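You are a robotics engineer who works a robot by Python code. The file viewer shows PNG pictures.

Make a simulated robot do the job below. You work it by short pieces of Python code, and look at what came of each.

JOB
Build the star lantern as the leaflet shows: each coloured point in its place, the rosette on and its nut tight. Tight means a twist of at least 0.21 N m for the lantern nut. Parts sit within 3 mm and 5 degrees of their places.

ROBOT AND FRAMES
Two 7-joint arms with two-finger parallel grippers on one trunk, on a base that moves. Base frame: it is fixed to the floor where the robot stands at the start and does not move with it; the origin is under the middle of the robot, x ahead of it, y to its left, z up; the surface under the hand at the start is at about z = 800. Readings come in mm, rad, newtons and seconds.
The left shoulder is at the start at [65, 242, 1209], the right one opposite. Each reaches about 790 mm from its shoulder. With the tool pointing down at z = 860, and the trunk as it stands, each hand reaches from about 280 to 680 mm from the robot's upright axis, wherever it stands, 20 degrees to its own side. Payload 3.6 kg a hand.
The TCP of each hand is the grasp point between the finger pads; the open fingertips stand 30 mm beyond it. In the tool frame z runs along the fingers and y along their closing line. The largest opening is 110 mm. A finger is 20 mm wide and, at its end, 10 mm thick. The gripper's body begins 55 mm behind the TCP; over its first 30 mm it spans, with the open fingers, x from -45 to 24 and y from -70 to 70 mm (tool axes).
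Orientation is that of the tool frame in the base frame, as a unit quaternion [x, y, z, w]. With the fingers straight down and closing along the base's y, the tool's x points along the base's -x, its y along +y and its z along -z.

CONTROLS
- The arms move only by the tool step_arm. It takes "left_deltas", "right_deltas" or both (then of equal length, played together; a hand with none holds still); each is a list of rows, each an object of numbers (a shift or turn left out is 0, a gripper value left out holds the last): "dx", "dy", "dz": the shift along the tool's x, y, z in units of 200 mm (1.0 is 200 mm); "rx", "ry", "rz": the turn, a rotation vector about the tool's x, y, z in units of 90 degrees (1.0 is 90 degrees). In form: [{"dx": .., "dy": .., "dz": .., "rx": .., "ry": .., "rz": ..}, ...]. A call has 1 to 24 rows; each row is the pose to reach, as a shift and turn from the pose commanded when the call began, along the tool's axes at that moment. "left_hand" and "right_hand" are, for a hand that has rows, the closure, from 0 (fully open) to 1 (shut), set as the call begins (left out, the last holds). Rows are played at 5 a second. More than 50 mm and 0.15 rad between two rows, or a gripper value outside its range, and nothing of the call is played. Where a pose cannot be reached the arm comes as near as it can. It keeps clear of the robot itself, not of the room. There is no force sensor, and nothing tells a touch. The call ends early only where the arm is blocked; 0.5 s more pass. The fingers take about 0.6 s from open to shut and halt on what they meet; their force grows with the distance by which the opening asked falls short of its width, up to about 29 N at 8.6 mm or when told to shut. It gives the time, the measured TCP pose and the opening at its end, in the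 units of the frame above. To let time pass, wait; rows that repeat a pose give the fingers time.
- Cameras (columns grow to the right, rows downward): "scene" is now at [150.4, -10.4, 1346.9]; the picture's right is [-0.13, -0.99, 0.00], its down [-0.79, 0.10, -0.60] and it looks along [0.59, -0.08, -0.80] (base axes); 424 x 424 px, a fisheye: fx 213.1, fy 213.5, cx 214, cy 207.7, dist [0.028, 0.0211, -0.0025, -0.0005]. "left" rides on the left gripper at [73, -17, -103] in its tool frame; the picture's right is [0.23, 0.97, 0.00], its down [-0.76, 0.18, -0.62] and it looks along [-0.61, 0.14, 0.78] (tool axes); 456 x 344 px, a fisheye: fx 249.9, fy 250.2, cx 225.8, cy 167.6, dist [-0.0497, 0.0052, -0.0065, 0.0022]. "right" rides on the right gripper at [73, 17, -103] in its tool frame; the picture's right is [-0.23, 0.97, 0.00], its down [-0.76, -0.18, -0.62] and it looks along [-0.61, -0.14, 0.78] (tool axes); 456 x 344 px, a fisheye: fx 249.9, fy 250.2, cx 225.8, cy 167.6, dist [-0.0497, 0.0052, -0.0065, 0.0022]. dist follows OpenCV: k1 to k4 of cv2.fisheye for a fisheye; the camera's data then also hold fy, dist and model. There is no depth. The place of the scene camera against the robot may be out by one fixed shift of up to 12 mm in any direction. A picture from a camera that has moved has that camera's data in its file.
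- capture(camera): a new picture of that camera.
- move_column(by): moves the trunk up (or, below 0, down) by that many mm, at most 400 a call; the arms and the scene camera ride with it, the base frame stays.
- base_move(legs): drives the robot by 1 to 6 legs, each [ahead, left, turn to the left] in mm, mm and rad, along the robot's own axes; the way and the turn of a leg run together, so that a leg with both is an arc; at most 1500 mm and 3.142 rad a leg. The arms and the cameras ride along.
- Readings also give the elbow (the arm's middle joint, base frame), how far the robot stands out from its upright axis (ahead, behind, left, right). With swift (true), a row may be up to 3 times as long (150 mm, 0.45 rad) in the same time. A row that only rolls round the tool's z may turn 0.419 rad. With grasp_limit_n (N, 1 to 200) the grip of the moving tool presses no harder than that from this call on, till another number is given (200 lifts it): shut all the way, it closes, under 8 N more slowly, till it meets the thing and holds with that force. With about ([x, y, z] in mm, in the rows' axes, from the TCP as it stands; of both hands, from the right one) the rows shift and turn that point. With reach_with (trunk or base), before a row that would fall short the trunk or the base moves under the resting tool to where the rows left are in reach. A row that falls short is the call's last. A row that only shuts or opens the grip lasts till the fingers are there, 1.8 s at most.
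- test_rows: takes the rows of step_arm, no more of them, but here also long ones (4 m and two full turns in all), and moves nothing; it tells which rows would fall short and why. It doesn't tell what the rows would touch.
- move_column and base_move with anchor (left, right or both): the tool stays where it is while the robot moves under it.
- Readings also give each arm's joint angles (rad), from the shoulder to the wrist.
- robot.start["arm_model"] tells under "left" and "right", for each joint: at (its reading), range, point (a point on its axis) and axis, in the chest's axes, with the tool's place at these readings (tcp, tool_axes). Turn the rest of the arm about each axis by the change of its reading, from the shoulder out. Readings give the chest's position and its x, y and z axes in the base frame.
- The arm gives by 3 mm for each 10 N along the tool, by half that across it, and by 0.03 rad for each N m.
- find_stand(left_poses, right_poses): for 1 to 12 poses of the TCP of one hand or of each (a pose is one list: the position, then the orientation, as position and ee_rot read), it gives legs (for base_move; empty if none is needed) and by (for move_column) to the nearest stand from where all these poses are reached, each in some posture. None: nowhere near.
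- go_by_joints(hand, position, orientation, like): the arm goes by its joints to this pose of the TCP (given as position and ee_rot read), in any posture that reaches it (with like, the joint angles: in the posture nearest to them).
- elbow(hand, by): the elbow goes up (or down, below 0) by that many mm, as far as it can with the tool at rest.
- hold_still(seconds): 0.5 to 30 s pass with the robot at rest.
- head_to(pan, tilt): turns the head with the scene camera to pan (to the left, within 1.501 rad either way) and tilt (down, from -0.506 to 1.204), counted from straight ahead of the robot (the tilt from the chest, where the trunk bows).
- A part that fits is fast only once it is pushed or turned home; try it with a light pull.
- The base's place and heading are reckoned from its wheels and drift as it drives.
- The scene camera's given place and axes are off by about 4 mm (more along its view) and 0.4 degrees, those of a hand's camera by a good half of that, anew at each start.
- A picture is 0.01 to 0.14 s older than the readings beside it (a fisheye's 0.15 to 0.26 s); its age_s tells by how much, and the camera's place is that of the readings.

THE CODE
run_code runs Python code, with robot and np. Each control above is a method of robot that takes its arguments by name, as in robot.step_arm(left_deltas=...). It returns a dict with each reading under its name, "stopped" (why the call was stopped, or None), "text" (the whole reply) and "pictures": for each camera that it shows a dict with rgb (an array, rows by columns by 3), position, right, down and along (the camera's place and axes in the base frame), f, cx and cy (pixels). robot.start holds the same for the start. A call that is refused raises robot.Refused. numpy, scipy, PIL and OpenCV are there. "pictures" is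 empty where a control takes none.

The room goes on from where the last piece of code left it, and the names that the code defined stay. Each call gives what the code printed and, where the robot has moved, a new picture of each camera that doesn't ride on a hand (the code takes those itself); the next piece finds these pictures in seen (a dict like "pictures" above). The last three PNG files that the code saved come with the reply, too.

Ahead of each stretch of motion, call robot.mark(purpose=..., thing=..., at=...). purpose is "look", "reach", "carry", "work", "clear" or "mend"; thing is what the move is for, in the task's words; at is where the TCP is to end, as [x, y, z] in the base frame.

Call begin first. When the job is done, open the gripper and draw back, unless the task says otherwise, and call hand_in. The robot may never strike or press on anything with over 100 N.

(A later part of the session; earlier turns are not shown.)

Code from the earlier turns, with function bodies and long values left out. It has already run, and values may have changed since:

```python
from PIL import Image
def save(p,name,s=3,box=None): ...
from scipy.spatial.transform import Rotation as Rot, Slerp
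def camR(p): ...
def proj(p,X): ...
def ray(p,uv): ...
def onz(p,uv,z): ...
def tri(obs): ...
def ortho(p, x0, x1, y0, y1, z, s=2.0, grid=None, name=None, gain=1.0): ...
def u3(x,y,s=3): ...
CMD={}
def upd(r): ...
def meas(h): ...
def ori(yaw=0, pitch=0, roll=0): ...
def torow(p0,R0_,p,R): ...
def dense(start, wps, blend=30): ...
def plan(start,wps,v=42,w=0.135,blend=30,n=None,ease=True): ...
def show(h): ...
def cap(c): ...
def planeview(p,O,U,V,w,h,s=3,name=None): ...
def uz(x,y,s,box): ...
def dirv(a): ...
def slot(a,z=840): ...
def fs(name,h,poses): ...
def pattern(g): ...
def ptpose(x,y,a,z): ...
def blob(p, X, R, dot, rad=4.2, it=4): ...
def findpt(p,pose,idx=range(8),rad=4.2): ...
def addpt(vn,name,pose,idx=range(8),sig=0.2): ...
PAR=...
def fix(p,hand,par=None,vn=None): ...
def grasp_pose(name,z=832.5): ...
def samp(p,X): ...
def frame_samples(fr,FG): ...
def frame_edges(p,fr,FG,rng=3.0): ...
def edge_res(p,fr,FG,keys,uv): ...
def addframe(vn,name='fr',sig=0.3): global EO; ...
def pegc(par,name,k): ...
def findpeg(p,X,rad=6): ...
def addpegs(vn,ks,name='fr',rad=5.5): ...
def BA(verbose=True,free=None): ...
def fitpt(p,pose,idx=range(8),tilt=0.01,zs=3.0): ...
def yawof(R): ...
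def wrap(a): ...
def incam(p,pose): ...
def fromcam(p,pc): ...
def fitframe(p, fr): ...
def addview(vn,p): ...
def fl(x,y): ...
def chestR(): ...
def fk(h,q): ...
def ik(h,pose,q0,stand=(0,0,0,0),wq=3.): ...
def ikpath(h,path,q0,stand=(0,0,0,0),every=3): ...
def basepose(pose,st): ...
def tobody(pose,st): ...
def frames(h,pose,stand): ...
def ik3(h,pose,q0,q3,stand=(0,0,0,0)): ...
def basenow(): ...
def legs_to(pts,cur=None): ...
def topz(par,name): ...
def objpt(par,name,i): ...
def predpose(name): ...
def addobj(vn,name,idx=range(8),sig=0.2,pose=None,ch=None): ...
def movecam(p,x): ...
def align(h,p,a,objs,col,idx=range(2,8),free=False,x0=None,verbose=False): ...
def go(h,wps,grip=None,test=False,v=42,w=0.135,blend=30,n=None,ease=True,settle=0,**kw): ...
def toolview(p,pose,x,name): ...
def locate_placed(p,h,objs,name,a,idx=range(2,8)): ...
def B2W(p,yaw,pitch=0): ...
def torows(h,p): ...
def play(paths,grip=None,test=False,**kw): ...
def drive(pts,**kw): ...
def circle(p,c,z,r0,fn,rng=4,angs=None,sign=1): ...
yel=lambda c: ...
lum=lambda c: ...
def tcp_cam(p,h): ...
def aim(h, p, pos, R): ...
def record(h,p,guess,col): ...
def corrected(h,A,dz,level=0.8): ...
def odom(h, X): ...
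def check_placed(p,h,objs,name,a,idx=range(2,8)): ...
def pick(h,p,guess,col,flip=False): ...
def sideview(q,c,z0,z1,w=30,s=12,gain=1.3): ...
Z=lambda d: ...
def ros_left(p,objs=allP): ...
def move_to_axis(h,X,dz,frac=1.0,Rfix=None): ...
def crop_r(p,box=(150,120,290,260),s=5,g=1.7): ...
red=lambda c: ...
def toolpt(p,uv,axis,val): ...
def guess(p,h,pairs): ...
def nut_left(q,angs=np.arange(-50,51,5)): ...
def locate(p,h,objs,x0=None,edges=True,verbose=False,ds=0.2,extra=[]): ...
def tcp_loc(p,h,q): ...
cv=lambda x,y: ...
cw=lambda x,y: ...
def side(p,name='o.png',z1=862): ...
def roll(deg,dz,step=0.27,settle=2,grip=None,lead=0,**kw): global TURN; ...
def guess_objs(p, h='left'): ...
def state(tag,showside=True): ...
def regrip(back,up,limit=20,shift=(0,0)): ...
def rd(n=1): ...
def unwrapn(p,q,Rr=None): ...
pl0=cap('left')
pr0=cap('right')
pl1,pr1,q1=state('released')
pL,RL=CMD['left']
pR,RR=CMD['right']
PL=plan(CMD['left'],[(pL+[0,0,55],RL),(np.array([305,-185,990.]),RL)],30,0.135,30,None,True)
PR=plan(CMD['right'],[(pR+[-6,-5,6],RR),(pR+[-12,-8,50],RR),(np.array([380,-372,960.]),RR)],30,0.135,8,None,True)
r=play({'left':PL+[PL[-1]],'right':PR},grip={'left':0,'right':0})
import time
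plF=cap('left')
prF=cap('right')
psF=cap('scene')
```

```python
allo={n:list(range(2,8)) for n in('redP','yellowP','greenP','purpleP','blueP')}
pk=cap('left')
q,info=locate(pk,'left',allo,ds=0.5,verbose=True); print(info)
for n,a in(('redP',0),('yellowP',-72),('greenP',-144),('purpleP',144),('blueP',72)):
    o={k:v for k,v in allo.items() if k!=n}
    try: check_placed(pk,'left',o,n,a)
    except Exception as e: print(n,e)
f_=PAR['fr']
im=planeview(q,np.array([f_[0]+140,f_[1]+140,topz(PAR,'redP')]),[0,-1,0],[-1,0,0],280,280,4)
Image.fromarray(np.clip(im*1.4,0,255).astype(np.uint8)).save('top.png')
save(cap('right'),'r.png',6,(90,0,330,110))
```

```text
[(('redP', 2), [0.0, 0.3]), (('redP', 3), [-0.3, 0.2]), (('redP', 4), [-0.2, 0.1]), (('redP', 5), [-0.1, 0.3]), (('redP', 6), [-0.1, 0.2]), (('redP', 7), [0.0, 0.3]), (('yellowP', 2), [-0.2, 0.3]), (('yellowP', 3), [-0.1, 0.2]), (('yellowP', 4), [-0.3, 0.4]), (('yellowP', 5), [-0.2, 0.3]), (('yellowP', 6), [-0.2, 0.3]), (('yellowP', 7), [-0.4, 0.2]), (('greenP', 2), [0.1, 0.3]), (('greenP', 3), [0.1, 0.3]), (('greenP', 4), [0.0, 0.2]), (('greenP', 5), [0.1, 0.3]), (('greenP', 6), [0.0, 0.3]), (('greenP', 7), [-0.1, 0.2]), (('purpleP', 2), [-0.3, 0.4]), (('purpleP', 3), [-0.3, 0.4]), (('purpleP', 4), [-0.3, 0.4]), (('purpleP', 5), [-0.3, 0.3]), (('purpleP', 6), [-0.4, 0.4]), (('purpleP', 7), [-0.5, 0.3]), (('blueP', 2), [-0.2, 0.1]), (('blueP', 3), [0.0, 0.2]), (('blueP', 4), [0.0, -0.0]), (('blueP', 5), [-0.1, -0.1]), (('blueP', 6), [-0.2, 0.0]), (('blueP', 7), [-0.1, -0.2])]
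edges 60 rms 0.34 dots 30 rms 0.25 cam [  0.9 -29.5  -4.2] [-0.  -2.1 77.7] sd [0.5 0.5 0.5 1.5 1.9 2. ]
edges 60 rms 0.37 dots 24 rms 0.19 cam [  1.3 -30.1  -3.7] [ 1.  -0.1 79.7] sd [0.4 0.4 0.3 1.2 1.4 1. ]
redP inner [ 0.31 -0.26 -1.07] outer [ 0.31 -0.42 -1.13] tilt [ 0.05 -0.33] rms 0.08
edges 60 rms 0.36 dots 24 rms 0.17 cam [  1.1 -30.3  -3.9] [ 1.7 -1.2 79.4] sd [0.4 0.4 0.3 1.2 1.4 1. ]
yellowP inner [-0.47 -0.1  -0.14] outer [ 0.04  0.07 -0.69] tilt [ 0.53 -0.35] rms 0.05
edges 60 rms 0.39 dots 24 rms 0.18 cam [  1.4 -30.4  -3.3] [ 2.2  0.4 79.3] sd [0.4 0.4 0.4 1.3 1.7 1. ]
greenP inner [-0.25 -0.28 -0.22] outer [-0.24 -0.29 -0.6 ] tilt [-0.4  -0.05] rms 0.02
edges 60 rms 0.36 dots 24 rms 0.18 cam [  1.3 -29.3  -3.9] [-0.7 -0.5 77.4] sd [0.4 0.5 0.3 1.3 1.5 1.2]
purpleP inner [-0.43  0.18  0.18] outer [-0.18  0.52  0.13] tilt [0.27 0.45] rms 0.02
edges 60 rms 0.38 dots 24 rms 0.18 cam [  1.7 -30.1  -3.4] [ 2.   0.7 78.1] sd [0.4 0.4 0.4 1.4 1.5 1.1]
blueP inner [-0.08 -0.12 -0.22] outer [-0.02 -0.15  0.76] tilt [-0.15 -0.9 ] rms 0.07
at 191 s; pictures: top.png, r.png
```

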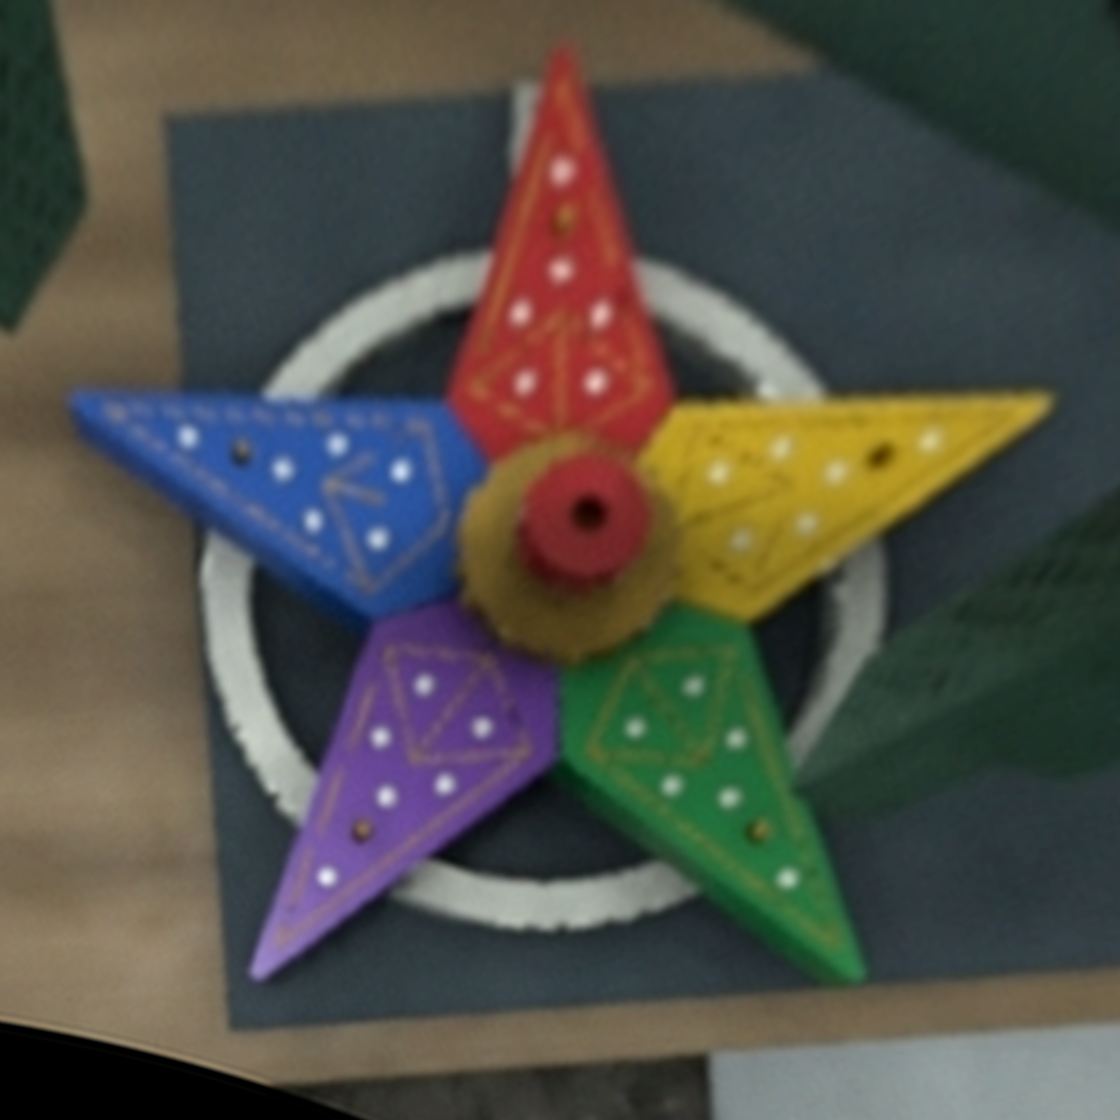

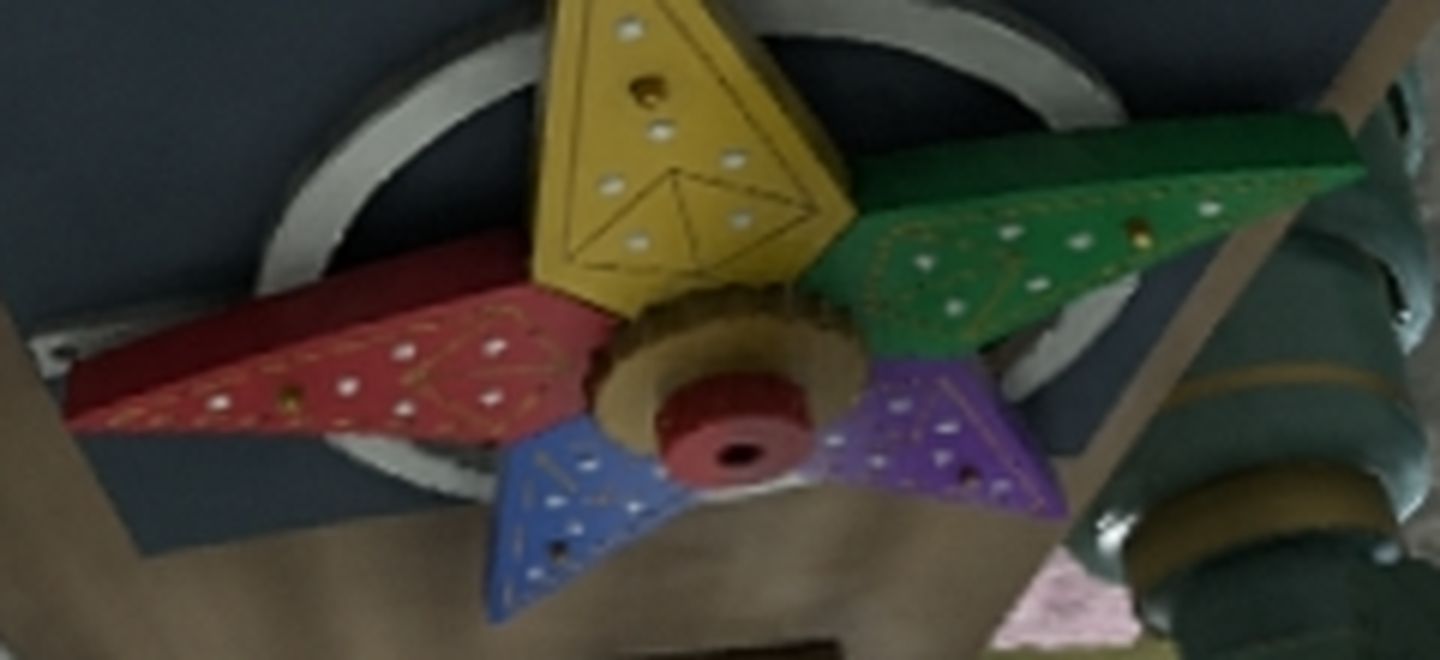

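Request:
hand_in()

```text
Handed in.
```

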